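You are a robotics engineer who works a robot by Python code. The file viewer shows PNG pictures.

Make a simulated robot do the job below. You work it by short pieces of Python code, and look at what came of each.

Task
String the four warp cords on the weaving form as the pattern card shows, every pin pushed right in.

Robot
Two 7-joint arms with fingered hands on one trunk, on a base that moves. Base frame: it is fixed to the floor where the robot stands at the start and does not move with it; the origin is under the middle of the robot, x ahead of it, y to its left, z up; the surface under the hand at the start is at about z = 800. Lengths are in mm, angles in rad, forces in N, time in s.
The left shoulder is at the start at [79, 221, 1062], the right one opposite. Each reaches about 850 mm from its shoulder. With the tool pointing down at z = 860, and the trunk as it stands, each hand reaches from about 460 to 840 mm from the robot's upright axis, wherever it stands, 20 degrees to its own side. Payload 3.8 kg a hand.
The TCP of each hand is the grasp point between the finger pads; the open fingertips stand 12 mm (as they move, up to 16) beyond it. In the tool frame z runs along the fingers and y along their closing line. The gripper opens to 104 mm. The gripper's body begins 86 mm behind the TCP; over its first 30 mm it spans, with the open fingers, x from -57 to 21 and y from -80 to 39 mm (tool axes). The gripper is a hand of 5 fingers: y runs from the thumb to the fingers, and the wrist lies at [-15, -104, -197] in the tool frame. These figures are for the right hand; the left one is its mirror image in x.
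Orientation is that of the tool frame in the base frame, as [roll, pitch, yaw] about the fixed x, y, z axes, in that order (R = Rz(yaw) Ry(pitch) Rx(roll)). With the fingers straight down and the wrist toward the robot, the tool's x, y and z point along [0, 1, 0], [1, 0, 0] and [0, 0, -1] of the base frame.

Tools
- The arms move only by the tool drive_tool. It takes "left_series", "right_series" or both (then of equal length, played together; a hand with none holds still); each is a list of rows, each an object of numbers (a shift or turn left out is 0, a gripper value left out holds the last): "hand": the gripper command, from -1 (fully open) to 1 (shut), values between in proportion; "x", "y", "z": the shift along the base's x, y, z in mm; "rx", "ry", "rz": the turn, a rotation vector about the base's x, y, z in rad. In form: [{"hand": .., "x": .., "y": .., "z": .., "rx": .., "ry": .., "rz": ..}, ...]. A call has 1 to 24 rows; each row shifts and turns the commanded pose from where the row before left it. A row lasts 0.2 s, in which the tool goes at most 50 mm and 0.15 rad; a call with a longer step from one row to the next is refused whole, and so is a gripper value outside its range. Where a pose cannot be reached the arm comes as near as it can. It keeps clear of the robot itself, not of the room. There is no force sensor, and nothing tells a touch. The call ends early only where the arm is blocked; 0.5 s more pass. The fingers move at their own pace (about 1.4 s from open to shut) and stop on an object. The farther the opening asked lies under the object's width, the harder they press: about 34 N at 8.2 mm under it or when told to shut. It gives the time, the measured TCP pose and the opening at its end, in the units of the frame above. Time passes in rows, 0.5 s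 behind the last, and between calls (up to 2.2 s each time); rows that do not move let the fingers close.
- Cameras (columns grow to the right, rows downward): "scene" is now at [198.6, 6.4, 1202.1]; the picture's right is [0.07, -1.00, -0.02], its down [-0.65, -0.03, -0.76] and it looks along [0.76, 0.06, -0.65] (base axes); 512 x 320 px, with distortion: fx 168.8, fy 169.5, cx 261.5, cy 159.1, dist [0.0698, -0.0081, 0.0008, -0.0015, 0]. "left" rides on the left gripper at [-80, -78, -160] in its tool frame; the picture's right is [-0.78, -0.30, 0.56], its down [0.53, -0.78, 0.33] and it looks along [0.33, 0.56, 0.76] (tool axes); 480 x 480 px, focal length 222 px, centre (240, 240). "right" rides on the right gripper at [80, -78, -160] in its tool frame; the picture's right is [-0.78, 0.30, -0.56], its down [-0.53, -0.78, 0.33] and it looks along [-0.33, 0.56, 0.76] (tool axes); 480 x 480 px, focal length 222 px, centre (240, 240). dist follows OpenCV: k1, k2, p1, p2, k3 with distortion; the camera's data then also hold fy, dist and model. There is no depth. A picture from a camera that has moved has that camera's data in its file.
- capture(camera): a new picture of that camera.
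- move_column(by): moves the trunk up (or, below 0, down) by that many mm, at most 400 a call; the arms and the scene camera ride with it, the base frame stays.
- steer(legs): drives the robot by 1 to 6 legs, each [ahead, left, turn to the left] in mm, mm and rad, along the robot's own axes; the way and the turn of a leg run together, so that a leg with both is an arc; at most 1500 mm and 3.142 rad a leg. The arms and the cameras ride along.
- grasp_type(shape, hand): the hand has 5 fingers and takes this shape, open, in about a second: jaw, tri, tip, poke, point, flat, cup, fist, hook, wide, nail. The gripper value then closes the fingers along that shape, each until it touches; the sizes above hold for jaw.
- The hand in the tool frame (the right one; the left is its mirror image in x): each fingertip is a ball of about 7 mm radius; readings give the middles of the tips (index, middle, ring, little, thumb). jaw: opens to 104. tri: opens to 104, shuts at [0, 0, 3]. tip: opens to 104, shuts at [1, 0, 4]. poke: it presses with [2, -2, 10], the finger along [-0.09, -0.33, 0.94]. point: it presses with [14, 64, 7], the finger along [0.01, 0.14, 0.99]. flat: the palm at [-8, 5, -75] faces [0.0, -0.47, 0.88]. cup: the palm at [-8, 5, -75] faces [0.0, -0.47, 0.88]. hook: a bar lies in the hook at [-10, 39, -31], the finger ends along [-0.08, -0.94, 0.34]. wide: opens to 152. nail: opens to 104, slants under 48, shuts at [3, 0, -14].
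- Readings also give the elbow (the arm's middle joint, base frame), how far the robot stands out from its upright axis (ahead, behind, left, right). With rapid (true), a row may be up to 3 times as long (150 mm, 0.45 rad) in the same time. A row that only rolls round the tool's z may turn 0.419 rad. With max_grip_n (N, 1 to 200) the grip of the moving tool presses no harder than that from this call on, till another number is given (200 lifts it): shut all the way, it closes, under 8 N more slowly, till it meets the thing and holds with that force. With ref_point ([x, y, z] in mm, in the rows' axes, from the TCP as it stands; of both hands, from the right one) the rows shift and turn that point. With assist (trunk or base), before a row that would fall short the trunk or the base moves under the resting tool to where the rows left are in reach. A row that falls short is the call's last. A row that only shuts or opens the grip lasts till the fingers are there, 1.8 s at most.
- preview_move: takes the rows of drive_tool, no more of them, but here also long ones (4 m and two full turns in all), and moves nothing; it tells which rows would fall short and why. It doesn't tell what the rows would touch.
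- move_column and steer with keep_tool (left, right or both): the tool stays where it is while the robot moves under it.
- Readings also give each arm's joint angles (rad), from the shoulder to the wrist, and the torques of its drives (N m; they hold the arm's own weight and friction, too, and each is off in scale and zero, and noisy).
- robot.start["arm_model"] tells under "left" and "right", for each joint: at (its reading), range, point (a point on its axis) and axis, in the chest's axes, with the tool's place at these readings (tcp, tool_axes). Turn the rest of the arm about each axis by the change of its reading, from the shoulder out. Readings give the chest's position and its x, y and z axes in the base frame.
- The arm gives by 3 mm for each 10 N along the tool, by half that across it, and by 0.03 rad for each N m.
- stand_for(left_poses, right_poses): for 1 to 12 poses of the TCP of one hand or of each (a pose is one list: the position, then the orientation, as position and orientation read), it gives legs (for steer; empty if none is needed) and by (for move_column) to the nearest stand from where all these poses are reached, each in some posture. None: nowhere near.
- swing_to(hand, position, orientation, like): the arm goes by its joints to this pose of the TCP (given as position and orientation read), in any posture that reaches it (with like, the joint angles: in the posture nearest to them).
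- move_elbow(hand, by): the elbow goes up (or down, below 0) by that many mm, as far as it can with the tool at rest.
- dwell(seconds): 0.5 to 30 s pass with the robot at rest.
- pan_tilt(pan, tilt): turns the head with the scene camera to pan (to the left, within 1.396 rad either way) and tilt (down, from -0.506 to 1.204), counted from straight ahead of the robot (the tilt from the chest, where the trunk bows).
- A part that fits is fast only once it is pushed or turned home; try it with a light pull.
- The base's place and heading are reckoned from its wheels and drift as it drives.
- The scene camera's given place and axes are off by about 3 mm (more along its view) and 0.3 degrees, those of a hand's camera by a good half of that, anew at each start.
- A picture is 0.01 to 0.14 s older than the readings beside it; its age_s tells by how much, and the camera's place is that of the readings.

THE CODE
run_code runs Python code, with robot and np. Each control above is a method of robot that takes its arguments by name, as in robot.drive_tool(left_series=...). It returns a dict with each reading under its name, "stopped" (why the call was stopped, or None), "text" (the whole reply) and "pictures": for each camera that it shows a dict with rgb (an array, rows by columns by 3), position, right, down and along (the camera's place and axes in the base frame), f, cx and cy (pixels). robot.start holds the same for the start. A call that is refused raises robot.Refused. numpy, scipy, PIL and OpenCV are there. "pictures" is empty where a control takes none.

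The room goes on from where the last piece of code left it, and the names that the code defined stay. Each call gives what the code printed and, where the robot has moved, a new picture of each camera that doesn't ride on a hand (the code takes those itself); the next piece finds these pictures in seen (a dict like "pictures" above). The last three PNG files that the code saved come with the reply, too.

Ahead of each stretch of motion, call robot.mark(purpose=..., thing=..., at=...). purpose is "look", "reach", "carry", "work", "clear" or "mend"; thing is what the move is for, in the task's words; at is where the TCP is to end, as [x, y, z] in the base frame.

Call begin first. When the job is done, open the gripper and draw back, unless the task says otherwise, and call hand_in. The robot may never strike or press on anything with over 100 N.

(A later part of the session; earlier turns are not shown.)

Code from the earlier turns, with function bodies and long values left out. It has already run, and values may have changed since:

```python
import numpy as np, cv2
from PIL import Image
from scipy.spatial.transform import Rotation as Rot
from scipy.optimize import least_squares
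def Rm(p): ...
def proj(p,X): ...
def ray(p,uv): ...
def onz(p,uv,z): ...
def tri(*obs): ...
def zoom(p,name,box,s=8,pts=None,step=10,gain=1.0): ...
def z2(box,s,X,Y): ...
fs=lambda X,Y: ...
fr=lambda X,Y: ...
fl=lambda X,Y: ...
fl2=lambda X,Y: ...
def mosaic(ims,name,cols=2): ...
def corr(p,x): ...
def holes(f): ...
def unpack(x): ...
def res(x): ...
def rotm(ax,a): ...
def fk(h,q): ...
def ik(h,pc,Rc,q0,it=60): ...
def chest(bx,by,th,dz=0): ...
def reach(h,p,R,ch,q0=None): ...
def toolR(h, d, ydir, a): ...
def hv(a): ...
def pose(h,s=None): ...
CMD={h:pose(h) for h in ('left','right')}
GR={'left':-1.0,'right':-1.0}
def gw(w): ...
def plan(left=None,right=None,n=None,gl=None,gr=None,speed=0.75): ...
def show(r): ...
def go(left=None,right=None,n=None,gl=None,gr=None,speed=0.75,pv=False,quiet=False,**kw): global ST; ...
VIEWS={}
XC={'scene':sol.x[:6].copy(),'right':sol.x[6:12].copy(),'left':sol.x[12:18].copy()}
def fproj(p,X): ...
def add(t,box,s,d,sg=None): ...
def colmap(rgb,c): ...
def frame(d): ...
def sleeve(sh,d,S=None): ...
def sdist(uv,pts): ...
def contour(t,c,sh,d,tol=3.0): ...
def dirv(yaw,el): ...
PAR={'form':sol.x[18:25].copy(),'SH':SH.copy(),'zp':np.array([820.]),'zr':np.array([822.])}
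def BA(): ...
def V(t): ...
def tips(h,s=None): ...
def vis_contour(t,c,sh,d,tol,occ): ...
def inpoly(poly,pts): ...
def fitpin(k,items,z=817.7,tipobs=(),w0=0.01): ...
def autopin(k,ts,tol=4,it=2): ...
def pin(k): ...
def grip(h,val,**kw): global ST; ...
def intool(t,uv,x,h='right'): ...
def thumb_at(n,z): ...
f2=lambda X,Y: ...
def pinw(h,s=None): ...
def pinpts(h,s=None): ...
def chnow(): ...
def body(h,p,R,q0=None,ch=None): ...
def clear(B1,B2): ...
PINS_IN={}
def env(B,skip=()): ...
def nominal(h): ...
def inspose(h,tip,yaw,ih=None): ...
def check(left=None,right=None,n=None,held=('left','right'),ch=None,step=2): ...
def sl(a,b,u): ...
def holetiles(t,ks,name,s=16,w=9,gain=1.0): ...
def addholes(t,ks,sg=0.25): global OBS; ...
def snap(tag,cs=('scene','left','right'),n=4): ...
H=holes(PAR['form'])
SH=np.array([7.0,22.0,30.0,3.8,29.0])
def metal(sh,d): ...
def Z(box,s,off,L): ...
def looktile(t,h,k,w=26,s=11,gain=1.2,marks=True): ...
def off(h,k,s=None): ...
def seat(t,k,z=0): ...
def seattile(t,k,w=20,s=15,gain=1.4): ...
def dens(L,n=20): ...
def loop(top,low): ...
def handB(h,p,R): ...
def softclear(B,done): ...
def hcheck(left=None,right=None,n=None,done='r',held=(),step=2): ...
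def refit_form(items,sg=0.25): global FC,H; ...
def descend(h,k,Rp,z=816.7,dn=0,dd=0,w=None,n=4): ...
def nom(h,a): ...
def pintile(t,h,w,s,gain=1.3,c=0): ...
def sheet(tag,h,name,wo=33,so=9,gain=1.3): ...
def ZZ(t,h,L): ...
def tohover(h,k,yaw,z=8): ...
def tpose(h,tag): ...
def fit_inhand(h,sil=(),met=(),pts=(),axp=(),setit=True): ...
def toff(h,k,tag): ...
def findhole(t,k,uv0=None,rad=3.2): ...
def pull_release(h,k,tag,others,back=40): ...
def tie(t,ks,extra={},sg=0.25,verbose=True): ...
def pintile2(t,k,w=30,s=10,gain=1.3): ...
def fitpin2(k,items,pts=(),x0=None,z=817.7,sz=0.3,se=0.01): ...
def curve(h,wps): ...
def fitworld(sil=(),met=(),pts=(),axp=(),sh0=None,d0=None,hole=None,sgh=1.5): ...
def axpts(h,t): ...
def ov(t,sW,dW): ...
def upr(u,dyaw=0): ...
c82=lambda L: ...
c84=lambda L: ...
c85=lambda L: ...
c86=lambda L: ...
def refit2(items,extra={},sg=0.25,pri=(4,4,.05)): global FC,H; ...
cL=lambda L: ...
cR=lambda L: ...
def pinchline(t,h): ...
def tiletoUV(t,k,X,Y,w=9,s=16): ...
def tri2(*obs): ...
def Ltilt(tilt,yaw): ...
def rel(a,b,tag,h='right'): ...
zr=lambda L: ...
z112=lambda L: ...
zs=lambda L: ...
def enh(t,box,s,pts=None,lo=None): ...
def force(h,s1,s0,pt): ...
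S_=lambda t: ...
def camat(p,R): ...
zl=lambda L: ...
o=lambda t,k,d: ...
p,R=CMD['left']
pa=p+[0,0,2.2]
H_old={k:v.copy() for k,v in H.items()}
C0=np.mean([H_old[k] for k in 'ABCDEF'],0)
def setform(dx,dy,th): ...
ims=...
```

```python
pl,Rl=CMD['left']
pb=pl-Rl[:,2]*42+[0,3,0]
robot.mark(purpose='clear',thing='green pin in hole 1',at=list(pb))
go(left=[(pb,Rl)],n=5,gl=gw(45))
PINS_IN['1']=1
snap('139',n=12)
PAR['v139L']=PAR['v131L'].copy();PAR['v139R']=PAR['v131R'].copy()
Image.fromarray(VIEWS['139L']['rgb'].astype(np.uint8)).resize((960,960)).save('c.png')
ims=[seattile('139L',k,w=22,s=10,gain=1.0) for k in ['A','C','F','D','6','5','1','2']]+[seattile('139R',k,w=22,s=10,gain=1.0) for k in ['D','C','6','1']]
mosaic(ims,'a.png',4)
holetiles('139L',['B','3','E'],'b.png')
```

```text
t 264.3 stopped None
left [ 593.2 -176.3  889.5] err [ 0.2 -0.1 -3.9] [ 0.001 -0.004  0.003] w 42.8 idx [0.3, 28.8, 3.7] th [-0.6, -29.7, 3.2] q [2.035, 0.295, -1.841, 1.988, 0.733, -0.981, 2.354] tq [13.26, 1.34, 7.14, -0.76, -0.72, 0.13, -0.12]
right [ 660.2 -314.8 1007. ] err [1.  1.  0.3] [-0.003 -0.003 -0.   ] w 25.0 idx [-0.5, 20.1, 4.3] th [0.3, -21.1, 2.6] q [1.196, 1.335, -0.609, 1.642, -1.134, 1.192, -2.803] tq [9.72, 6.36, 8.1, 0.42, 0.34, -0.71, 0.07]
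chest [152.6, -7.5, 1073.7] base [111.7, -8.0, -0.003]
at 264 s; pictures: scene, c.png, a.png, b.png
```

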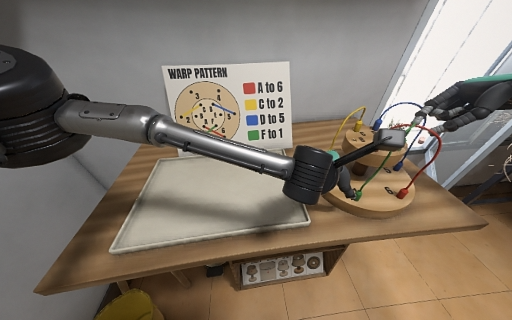

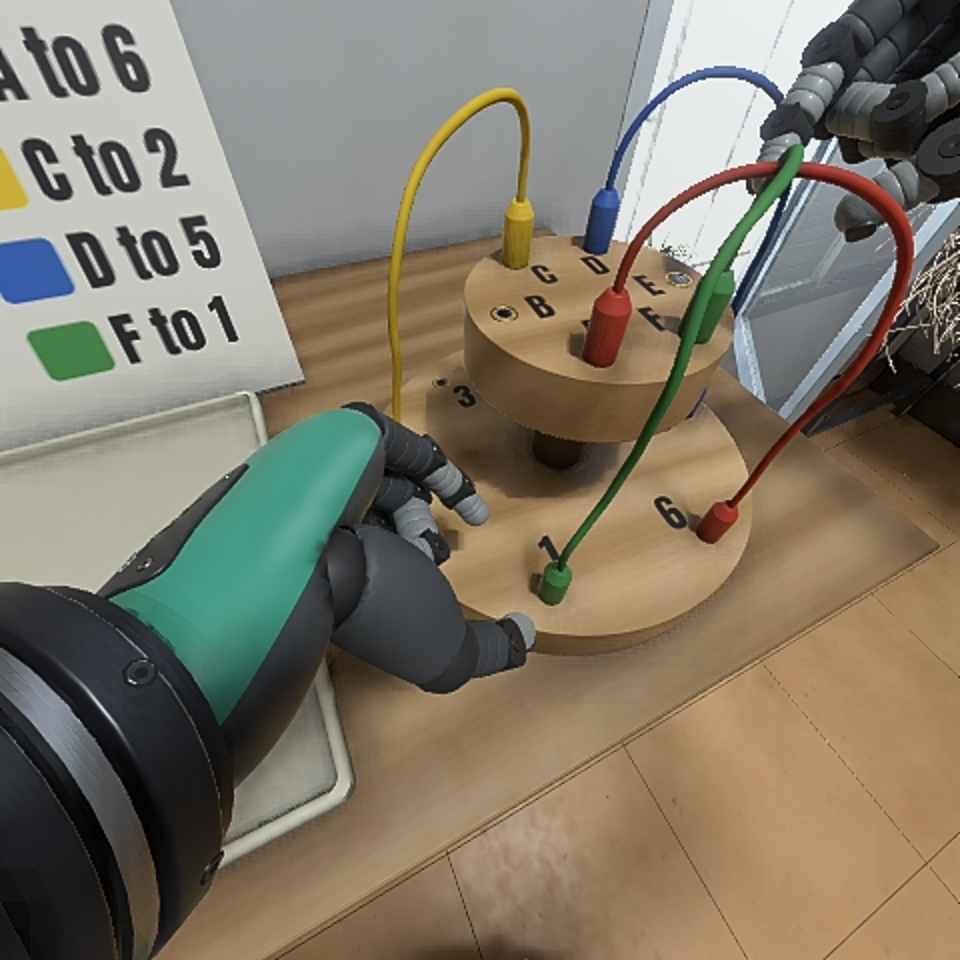

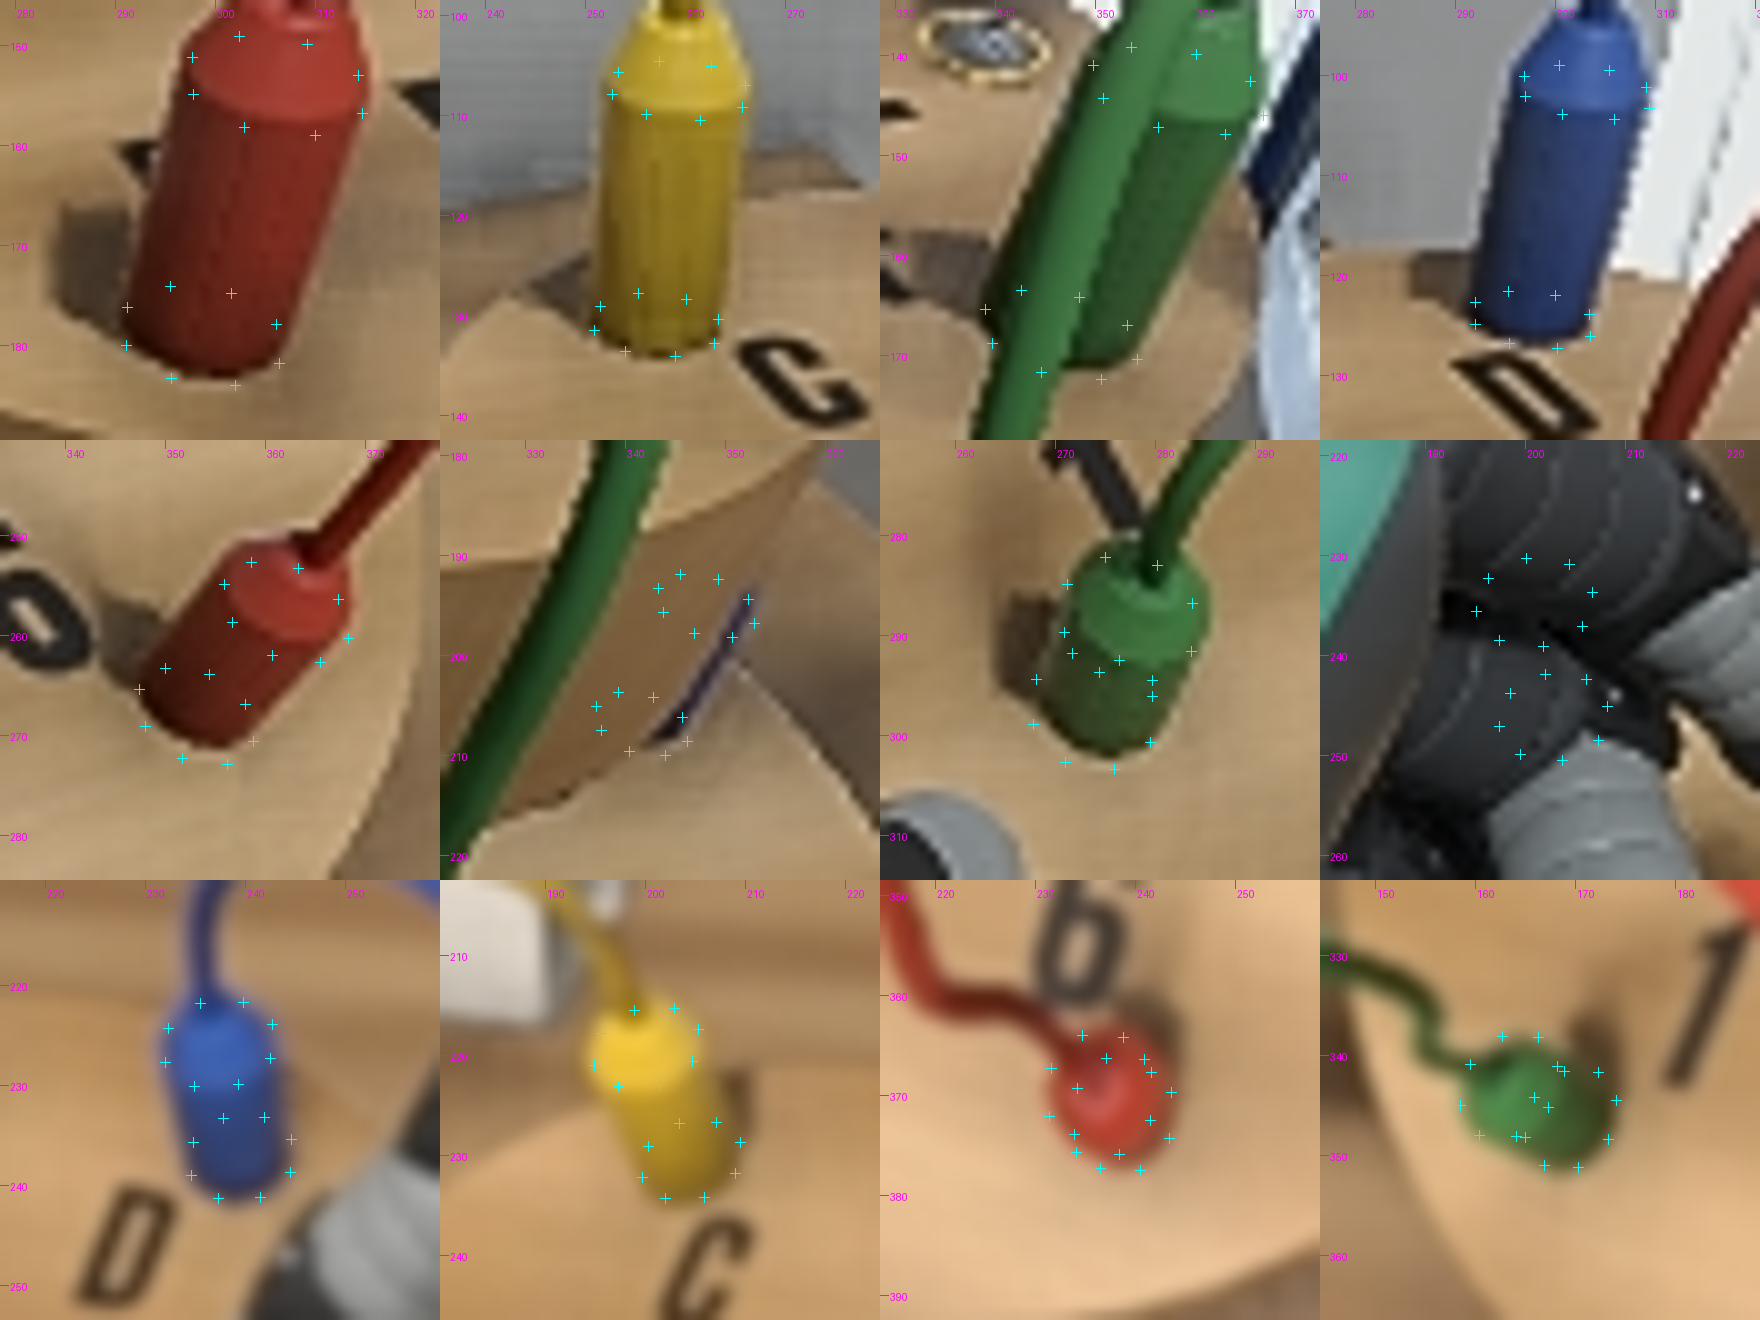

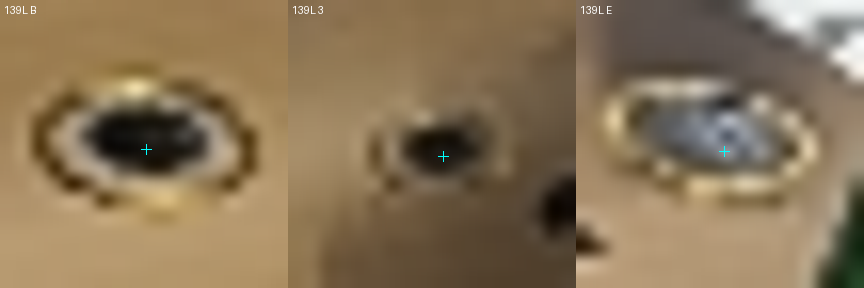

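```python
from scipy.ndimage import map_coordinates
from scipy.spatial import ConvexHull
COL={'A':'r','6':'r','C':'y','2':'y','D':'b','5':'b','F':'g','1':'g'}
def chroma(t,c):
    a=VIEWS[t]['rgb'].astype(float);R_,G_,B_=a[...,0],a[...,1],a[...,2]
    return {'g':G_-0.8*R_,'r':0.65*R_-G_,'b':B_-0.7*R_,'y':0.6*G_-B_}[c]
def edges(t,k,cam,s_,d_,n=28):
    P=fproj(cam,sleeve(s_,d_));hu=P[ConvexHull(P).vertices];hu=np.vstack([hu,hu[:1]])
    L=np.r_[0,np.cumsum(np.linalg.norm(np.diff(hu,axis=0),axis=1))];cen=hu[:-1].mean(0);ch=chroma(t,COL[k]);out=[]
    top=fproj(cam,s_-d_*31)[0]
    f=lambda u:np.array([np.interp(u%L[-1],L,hu[:,0]),np.interp(u%L[-1],L,hu[:,1])])
    for u in np.linspace(0,L[-1],n,endpoint=False):
        q=f(u);e=f(u+1)-f(u-1);nn=np.array([e[1],-e[0]]);nn/=np.linalg.norm(nn);nn*=np.sign(nn@(q-cen))
        ss=np.linspace(-3,3,61);v=map_coordinates(ch,[q[1]+nn[1]*ss,q[0]+nn[0]*ss],order=1)
        vi,vo=v[:8].mean(),v[-8:].mean()
        if vi-vo<14 or vo>8:continue
        i=np.argmax(v<(vi+vo)/2);out.append(q+nn*ss[i])
    return np.array(out)
def seatfit(views,holes,pins,free,it=3):
    ts=list(views);x=np.r_[-2,-2,0.015,np.concatenate([PAR.get('v'+t,np.zeros(6)) for t in ts]),np.zeros(3*len(free)),np.zeros(len(ts))]
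    ob={t:{k:(findhole(t,k) if not isinstance(v,np.ndarray) else v) for k,v in holes[t].items()} for t in ts}
    def un(x):
        Rz=Rot.from_rotvec([0,0,x[2]]).as_matrix();Hh={k:C0+Rz@(H_old[k]-C0)+[x[0],x[1],0] for k in H}
        cams={t:corr(VIEWS[t],XC[VIEWS[t]['cam']]+x[3+6*i:9+6*i]) for i,t in enumerate(ts)};o=3+6*len(ts);pp={}
        for k in COL:
            z,a,b=x[o+3*free.index(k):o+3*free.index(k)+3] if k in free else (0,0,0)
            d=np.array([a,b,-1.]);pp[k]=(Hh[k]+[0,0,z],d/np.linalg.norm(d))
        return Hh,cams,pp
    for _ in range(it):
        Hh,cams,pp=un(x);E={(t,k):edges(t,k,cams[t],*pp[k]) for t in ts for k in pins[t]}
        def f(x):
            Hh,cams,pp=un(x);r=[];o=3+6*len(ts)
            for i,t in enumerate(ts):
                for k,uv in ob[t].items():r.append((fproj(cams[t],Hh[k])[0]-uv)/0.2)
                for k in pins[t]:
                    if len(E[t,k]):r.append((sdist(fproj(cams[t],sleeve(*pp[k])),E[t,k])-x[len(x)-len(ts)+i])/0.45)
                r.append(x[3+6*i:9+6*i]/[2,2,2,.005,.005,.005])
            r.append(x[o:o+3*len(free)]/np.tile([5,.03,.03],len(free)))
            return np.concatenate(r)
        s=least_squares(f,x,x_scale='jac',loss='soft_l1');x=s.x
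    sd=np.sqrt(np.diag(np.linalg.pinv(s.jac.T@s.jac)));o=3+6*len(ts)
    print('form',x[:3].round(3),'rms',np.sqrt(np.mean(s.fun**2)).round(2),{k:len(v) for k,v in E.items()},x[-len(ts):].round(2))
    for i,k in enumerate(free):print(k,'gap %.2f +- %.2f'%(x[o+3*i],sd[o+3*i]),'tilt',np.degrees(x[o+3*i+1:o+3*i+3]).round(1))
    return x,un(x),E
x,(Hh,cams,pp),E=seatfit(['139L','139R'],{'139L':{'B':None,'3':tiletoUV('139L','3',441-288,149),'E':tiletoUV('139L','E',712-576,139)},'139R':{'B':None}},{'139L':['A','C','D','6','1'],'139R':['C','D','6','1','F']},['1','F'])
ims=[]
for t,k in [('139L','1'),('139L','6'),('139R','1'),('139R','6')]:
    c=fproj(cams[t],Hh[k]+[0,0,12])[0];b=(int(c[0]-18),int(c[1]-18),int(c[0]+18),int(c[1]+18))
    ims.append(enh(t,b,20,pts=fproj(cams[t],sleeve(Hh[k],np.array([0,0,-1.]))[:48:2])))
mosaic(ims,'a.png',2)
```

```text
form [-0.052 -3.618  0.022] rms 0.75 {('139L', 'A'): 27, ('139L', 'C'): 27, ('139L', 'D'): 8, ('139L', '6'): 27, ('139L', '1'): 13, ('139R', 'C'): 27, ('139R', 'D'): 26, ('139R', '6'): 27, ('139R', '1'): 25, ('139R', 'F'): 22} [ 0.01 -0.27]
1 gap 0.86 +- 0.69 tilt [1.2 2. ]
F gap 0.44 +- 1.21 tilt [-1.6 -0.1]
at 264 s; pictures: a.png
```

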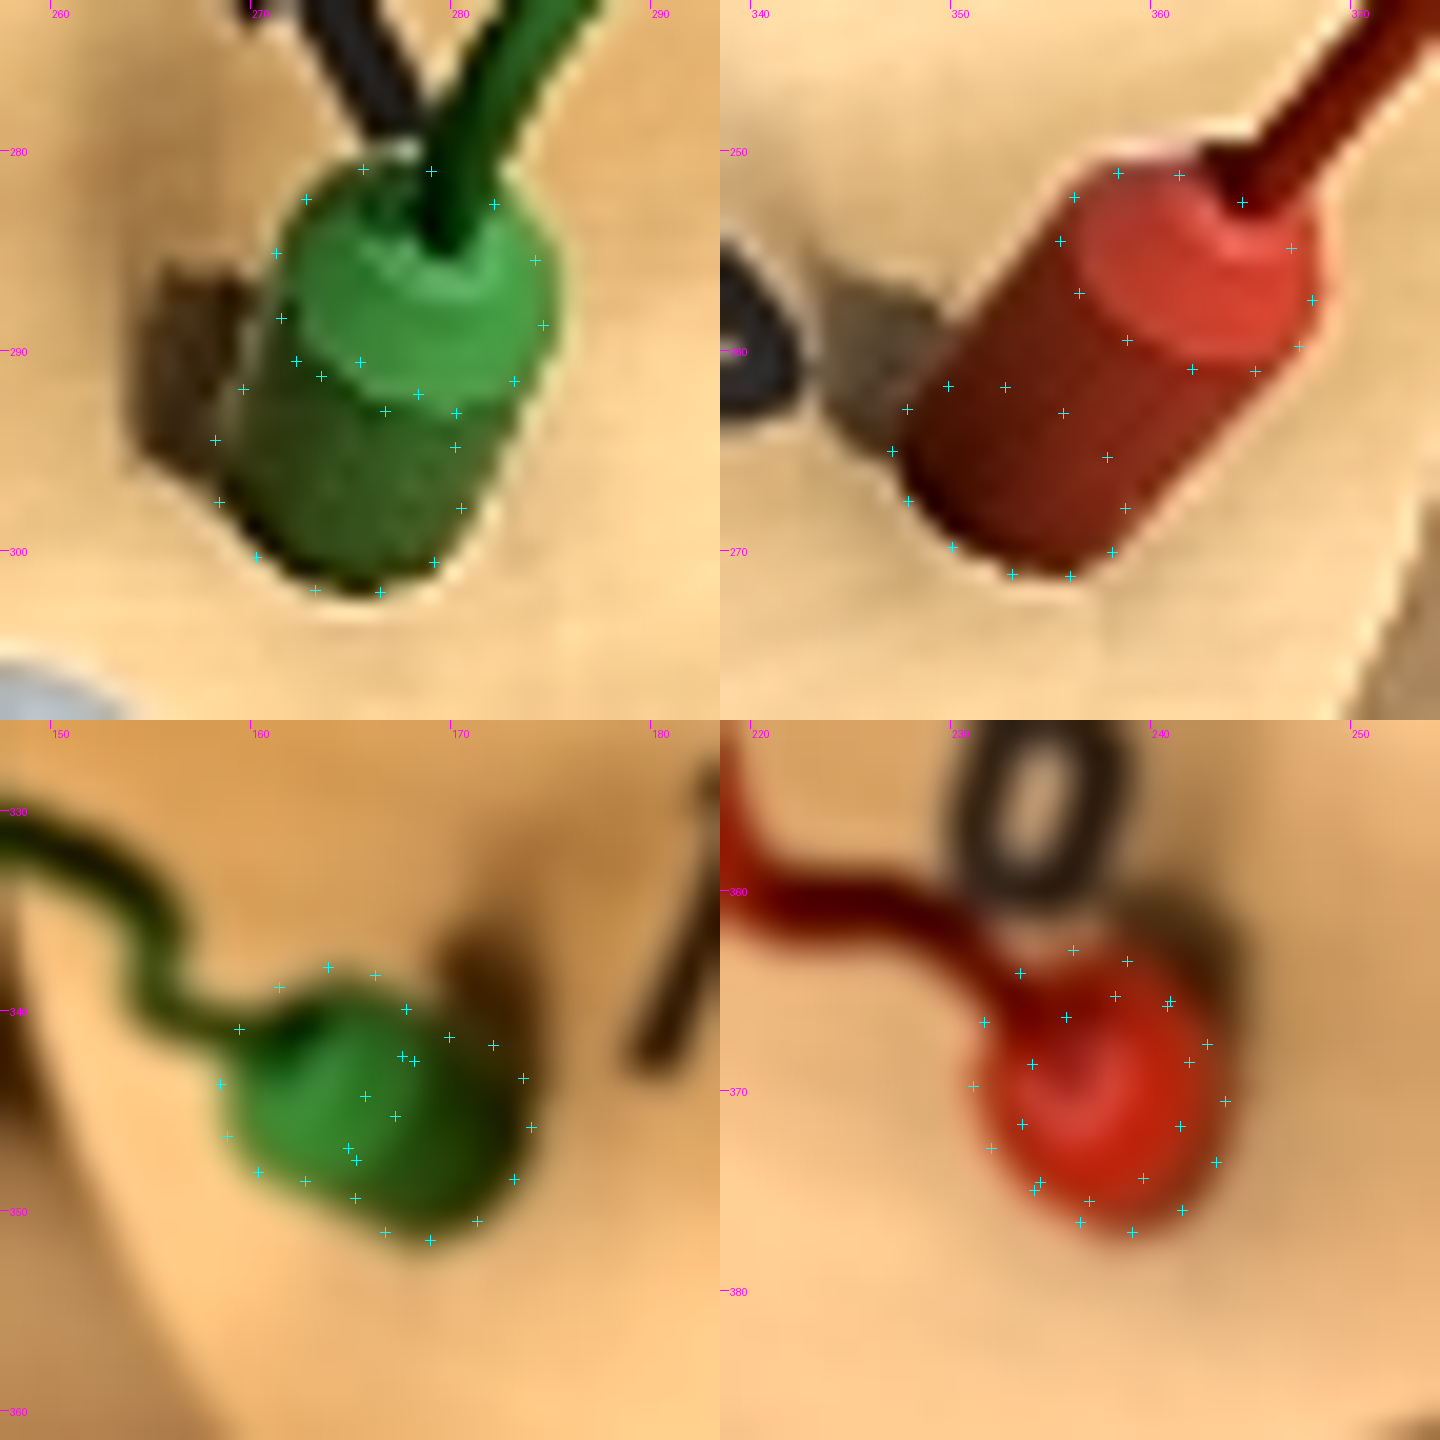

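```python
pl,Rl=CMD['left'];pr,Rr=CMD['right']
WL=[(np.array([555,-90,925.]),Rl)]
WR=[(pr-Rr[:,2]*35,Rr),(pr+[-30,-95,50],Rr)]
out,end,G=plan(WL,WR,8)
n=len(out['left_series'])
for h,st in (('left',0),('right',3)):
    for i,row in enumerate(out[h+'_series']):
        row['hand']=float(GR[h]+(-1-GR[h])*np.clip((i+1-st)/(n-1-st),0,1))
pv=robot.preview_move(**out);print(pv['text'][:600])
robot.mark(purpose='clear',thing='weaving form',at=list(end['left'][0]))
ST=robot.drive_tool(**out);show(ST)
for h in end:CMD[h]=end[h];GR[h]=-1
snap('140',n=12)
for k in H:H[k]=Hh[k].copy()
Image.fromarray(VIEWS['140L']['rgb'].astype(np.uint8)).resize((960,960)).save('b.png')
Image.fromarray(VIEWS['140R']['rgb'].astype(np.uint8)).resize((960,960)).save('c.png')
enh('140S',(310,85,460,225),7).save('a.png')
```

```text
every row is in reach
left fingertips at the last pose, as now bent (base frame): [[585.0, -91.0, 921.0], [550.0, -54.0, 954.0], [546.0, -36.0, 952.0], [544.0, -24.0, 950.0], [526.0, -93.0, 920.0]]
right fingertips at the last pose, as now bent (base frame): [[650.0, -406.0, 1054.0], [633.0, -450.0, 1086.0], [633.0, -467.0, 1081.0], [633.0, -480.0, 1079.0], [610.0, -412.0, 1056.0]]
t 266.3 stopped None
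left [554.7 -88.1 923. ] err [-38.3  88.1  29.6] [-0.002 -0.005  0.002] w 92.8 idx [0.2, 58.0, 2.0] th [-0.1, -59.2, 0.2] q [2.149, 0.627, -1.84, 2.321, 0.792, -0.998, 2.313] tq [12.21, 0.02, 6.64, -1.08, -0.64, 0.23, -0.16]
right [ 630.2 -410.2 1056.5] err [-29.  -94.4  49.8] [-0.003 -0.003 -0.   ] w 96.6 idx [0.0, 56.5, 2.6] th [-0.5, -56.9, 1.3] q [1.271, 1.395, -0.527, 1.412, -1.045, 1.447, -2.957] tq [8.89, 6.26, 7.48, 0.5, 0.43, -0.53, 0.08]
chest [153.0, -9.4, 1072.5] base [111.7, -8.0, -0.003]
at 272 s; pictures: scene, b.png, c.png, a.png
```

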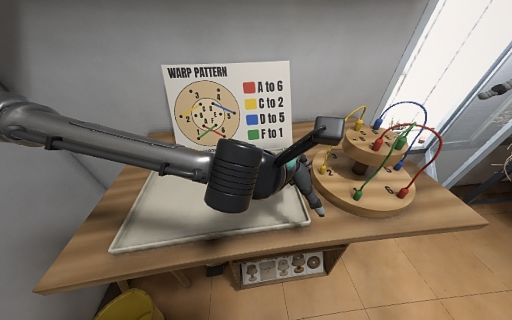

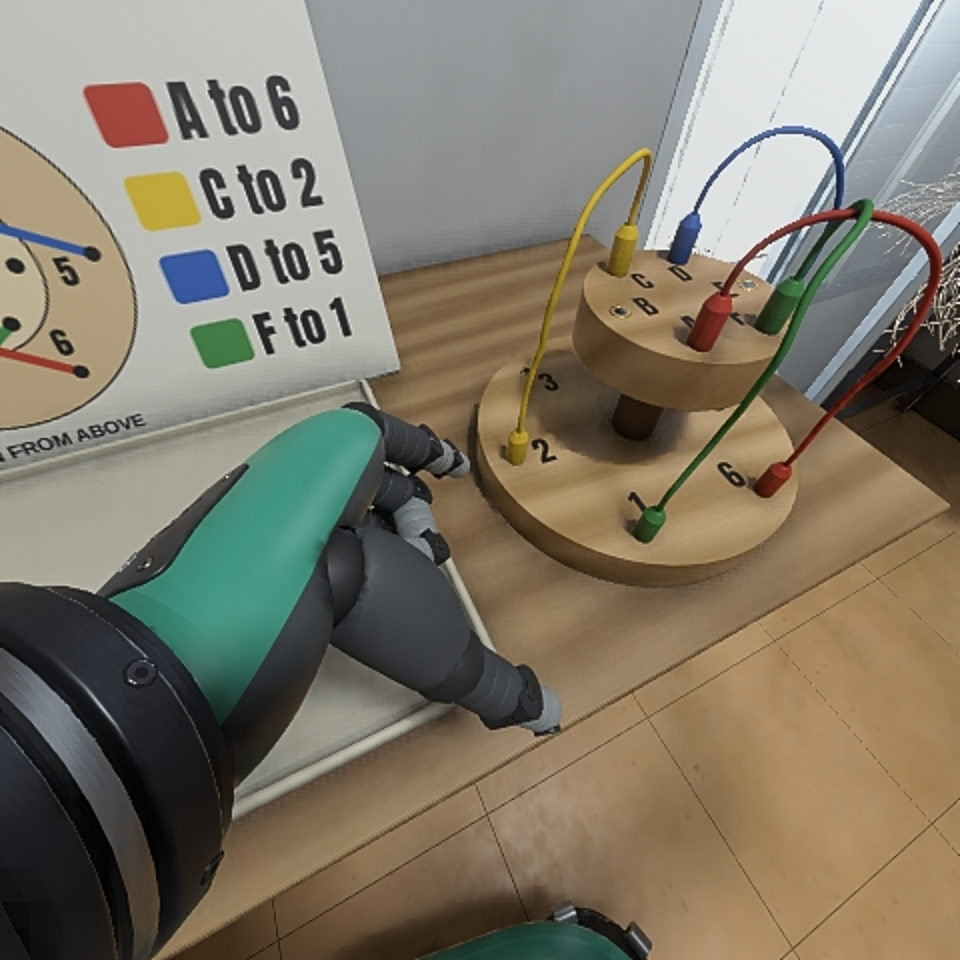

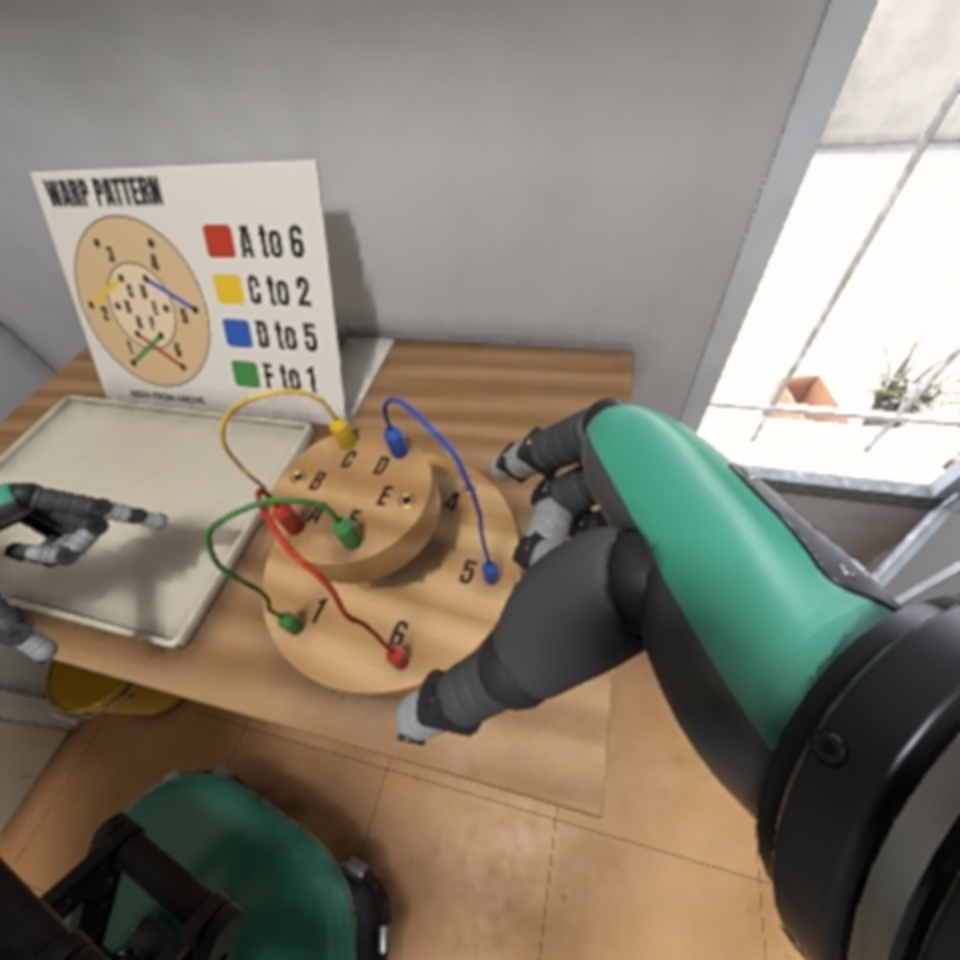

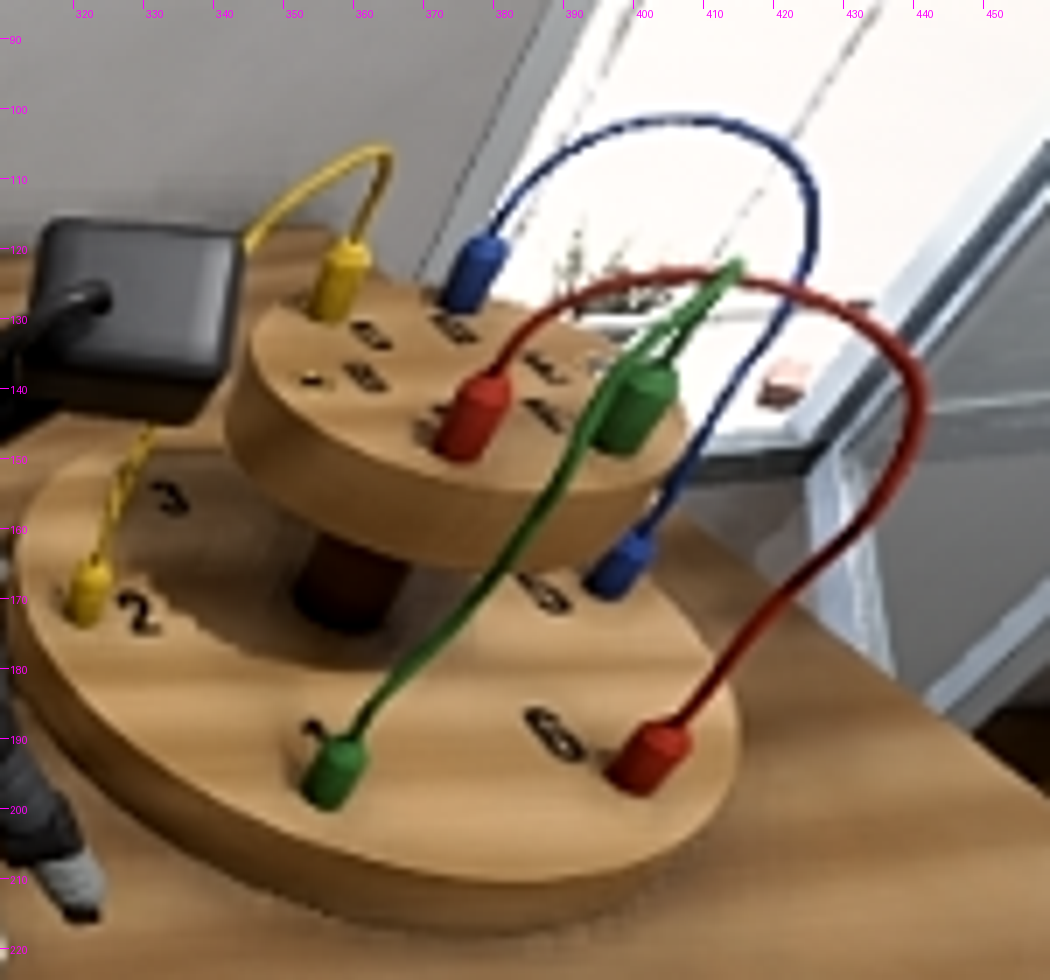

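```python
PAR['v140L']=PAR['v131L'].copy();PAR['v140R']=PAR['v131R'].copy()
PAR['v139L']=x[3:9].copy();PAR['v139R']=x[9:15].copy()
e3=tiletoUV
holes={'139L':{'B':None},'139R':{'B':None},'140L':{'B':None},'140R':{'B':None,'E':None}}
pins={'139L':['A','C','D','6','1'],'139R':['C','D','6','1','F'],'140L':['A','C','F','6','1','2'],'140R':['C','D','F','6','1','5']}
for fr in (['1','F'],['6','C'],['2','5','A','D']):
    x2,(H2,cams,pp),E=seatfit(list(holes),holes,pins,fr,it=3)
ims=[]
for t,k in [('140L','A'),('140L','C'),('140L','D'),('140L','F'),('140L','6'),('140L','2'),('140R','5'),('140L','1')]:
    c=fproj(cams[t],H2[k]+[0,0,9])[0];b=(int(c[0]-16),int(c[1]-16),int(c[0]+16),int(c[1]+16))
    ims.append(zoom(VIEWS[t],None,b,13,pts=fproj(cams[t],sleeve(H2[k],np.array([0,0,-1.]))[:24:3]),gain=1.2))
mosaic(ims,'a.png',4)
c=fproj(V('140R'),H['1'])[0]
enh('140R',(25,95,115,200),9).save('b.png')
```

```text
form [-0.421 -3.384  0.02 ] rms 0.75 {('139L', 'A'): 27, ('139L', 'C'): 27, ('139L', 'D'): 8, ('139L', '6'): 27, ('139L', '1'): 13, ('139R', 'C'): 27, ('139R', 'D'): 26, ('139R', '6'): 27, ('139R', '1'): 26, ('139R', 'F'): 21, ('140L', 'A'): 28, ('140L', 'C'): 28, ('140L', 'F'): 2, ('140L', '6'): 27, ('140L', '1'): 18, ('140L', '2'): 27, ('140R', 'C'): 28, ('140R', 'D'): 27, ('140R', 'F'): 27, ('140R', '6'): 28, ('140R', '1'): 28, ('140R', '5'): 27} [ 0.02 -0.29 -0.01 -0.31]
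1 gap 0.46 +- 0.46 tilt [1.8 2.2]
F gap 1.67 +- 0.43 tilt [0.2 2. ]
form [-0.462 -3.105  0.023] rms 0.77 {('139L', 'A'): 27, ('139L', 'C'): 27, ('139L', 'D'): 8, ('139L', '6'): 27, ('139L', '1'): 13, ('139R', 'C'): 27, ('139R', 'D'): 26, ('139R', '6'): 27, ('139R', '1'): 25, ('139R', 'F'): 22, ('140L', 'A'): 28, ('140L', 'C'): 28, ('140L', 'F'): 2, ('140L', '6'): 27, ('140L', '1'): 17, ('140L', '2'): 27, ('140R', 'C'): 28, ('140R', 'D'): 27, ('140R', 'F'): 27, ('140R', '6'): 27, ('140R', '1'): 28, ('140R', '5'): 27} [ 0.07 -0.29 -0.   -0.32]
6 gap -0.69 +- 0.36 tilt [ 0.1 -0.9]
C gap -0.67 +- 0.21 tilt [1.4 0.1]
form [ 0.709 -3.624  0.023] rms 0.77 {('139L', 'A'): 27, ('139L', 'C'): 27, ('139L', 'D'): 8, ('139L', '6'): 27, ('139L', '1'): 13, ('139R', 'C'): 27, ('139R', 'D'): 26, ('139R', '6'): 27, ('139R', '1'): 25, ('139R', 'F'): 21, ('140L', 'A'): 28, ('140L', 'C'): 28, ('140L', 'F'): 2, ('140L', '6'): 27, ('140L', '1'): 19, ('140L', '2'): 27, ('140R', 'C'): 28, ('140R', 'D'): 27, ('140R', 'F'): 27, ('140R', '6'): 27, ('140R', '1'): 28, ('140R', '5'): 27} [ 0.06 -0.27 -0.01 -0.31]
2 gap 0.23 +- 0.64 tilt [ 0.1 -1. ]
5 gap 2.71 +- 1.04 tilt [0.5 1.6]
A gap -0.16 +- 0.35 tilt [ 1.1 -1.2]
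D gap 1.33 +- 0.31 tilt [0.8 1.9]
at 272 s; pictures: a.png, b.png
```

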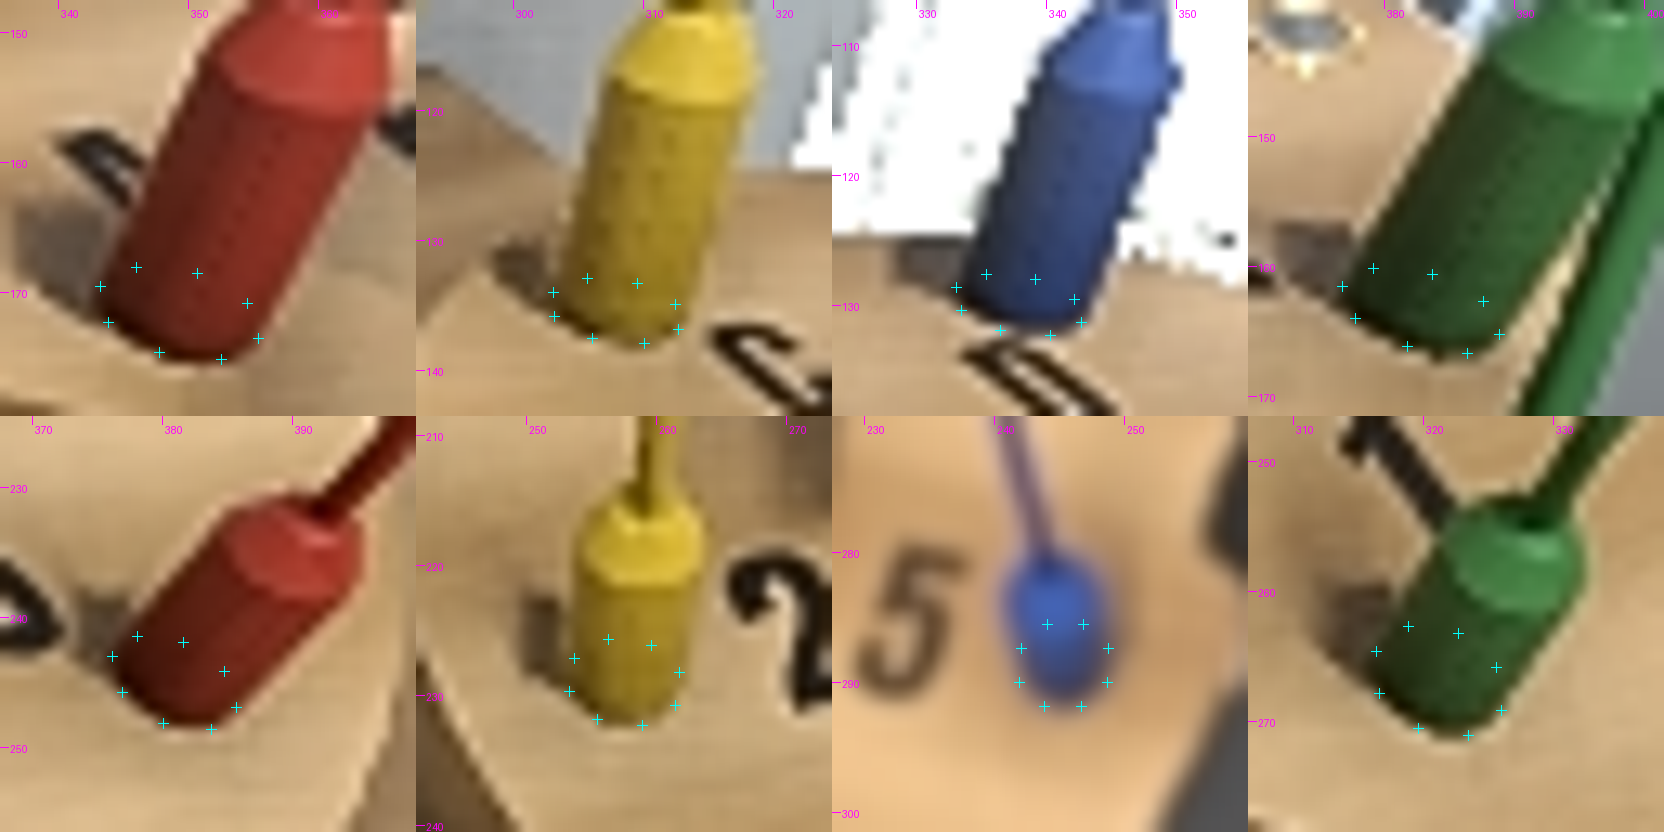

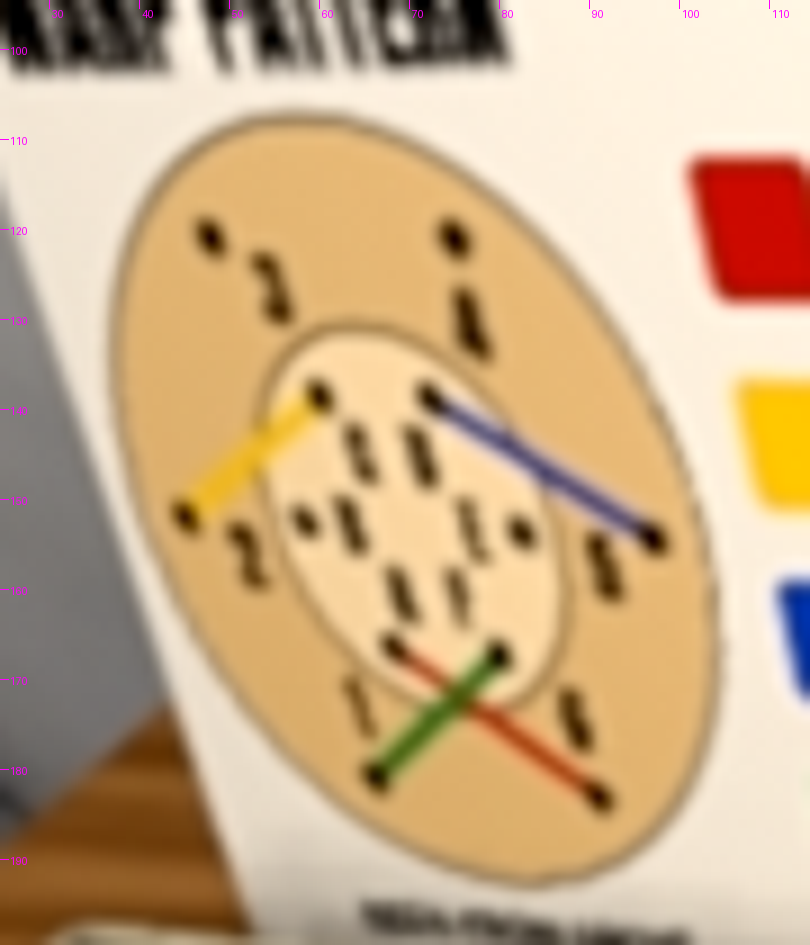

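```python
def baseedge(t,k,cam,s_):
    # lower (near) arc of the sleeve's foot against bare wood, by brightness
    v=cam['position']-s_;a0=np.arctan2(v[1],v[0]);I=VIEWS[t]['rgb'].astype(float)@[.5,.35,.15];out=[]
    for a in a0+np.radians(np.linspace(-35,75,9)):
        e=np.array([np.cos(a),np.sin(a),0]);q=fproj(cam,s_+e*SH[0])[0];tn=fproj(cam,s_+e*SH[0]+np.cross([0,0,1],e)*0.5)[0]-q
        nn=np.array([tn[1],-tn[0]]);nn/=np.linalg.norm(nn);nn*=np.sign(nn@(q-fproj(cam,s_)[0]))
        ss=np.linspace(-2.5,2.5,51);w=map_coordinates(I,[q[1]+nn[1]*ss,q[0]+nn[0]*ss],order=1)
        vi,vo=w[:6].mean(),w[-6:].mean()
        if vo-vi<30:continue
        i=np.argmax(w>(vi+vo)/2);dz=(fproj(cam,s_+e*SH[0]+[0,0,1])[0]-q)@nn
        out.append((ss[i],dz))
    return np.array(out)
for t,hs,pn,show_ in [('138L',{'B':None,'3':None},['A','C','6'],['A','C','D','F','6','5']),('139L',{'B':None,'3':None},['A','C','6'],['A','C','D','6','1']),('140L',{'B':None},['A','C','6','2'],['A','C','D','F','6','2','1'])]:
    if t=='138L':PAR['v138L']=PAR['v139L'].copy()
    xx,(H3,cm,pp),E=seatfit([t],{t:hs},{t:pn},[],it=3)
    for k in show_:
        r=baseedge(t,k,cm[t],H3[k])
        if len(r):print('   ',t,k,'gap %.1f mm'%((r[:,0]@r[:,1])/(r[:,1]@r[:,1])),len(r))
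    if t=='138L':
        ims=[]
        for k in ['A','D','F','5']:
            c=fproj(cm[t],H3[k]+[0,0,4])[0];b=(int(c[0]-14),int(c[1]-14),int(c[0]+14),int(c[1]+14))
            ims.append(zoom(VIEWS[t],None,b,15,pts=fproj(cm[t],sleeve(H3[k],np.array([0,0,-1.]))[:24:2]),gain=1.3))
        mosaic(ims,'a.png',4)
```

```text
form [ 0.038 -2.191  0.021] rms 0.84 {('138L', 'A'): 27, ('138L', 'C'): 27, ('138L', '6'): 27} [0.12]
    138L A gap -0.2 mm 9
    138L C gap -0.5 mm 9
    138L D gap -0.2 mm 5
    138L F gap -0.3 mm 9
    138L 6 gap 0.0 mm 9
    138L 5 gap -0.1 mm 9
form [ 0.26  -2.941  0.022] rms 0.69 {('139L', 'A'): 27, ('139L', 'C'): 27, ('139L', '6'): 27} [0.08]
    139L A gap -0.1 mm 9
    139L C gap -0.5 mm 8
    139L D gap -0.1 mm 6
    139L 6 gap -0.0 mm 9
    139L 1 gap -0.5 mm 9
form [ 1.213 -3.122  0.021] rms 0.67 {('140L', 'A'): 28, ('140L', 'C'): 28, ('140L', '6'): 27, ('140L', '2'): 27} [0.05]
    140L A gap -0.2 mm 9
    140L C gap -0.5 mm 9
    140L D gap 0.3 mm 7
    140L F gap -0.2 mm 9
    140L 6 gap 0.2 mm 9
    140L 2 gap -0.9 mm 9
    140L 1 gap 0.2 mm 9
at 272 s; pictures: a.png
```

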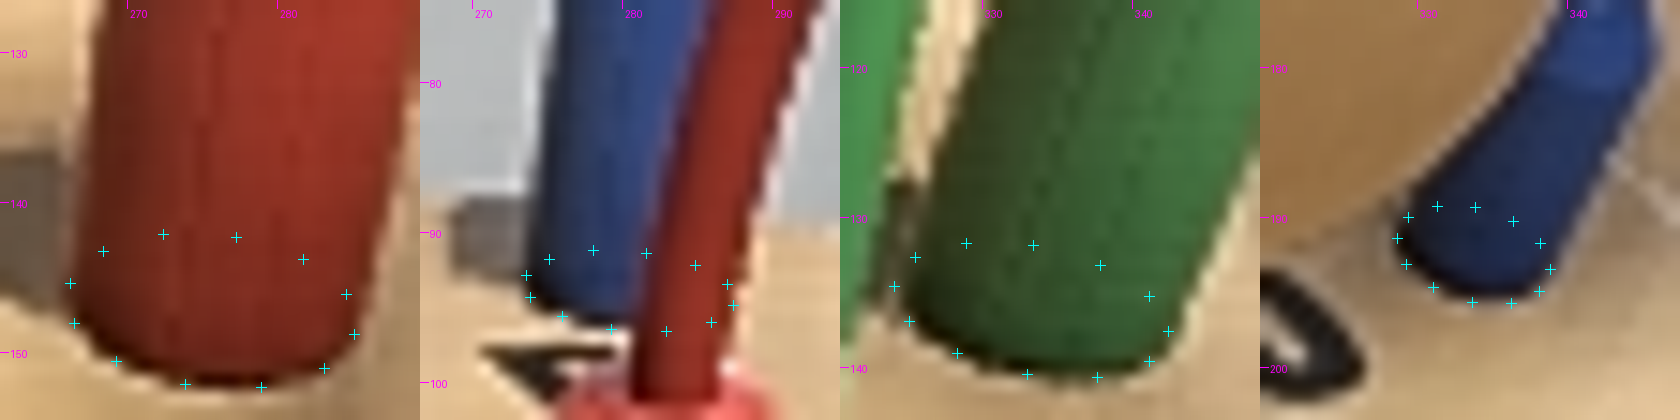

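Request:
hand_in()

```text
Handed in.
```

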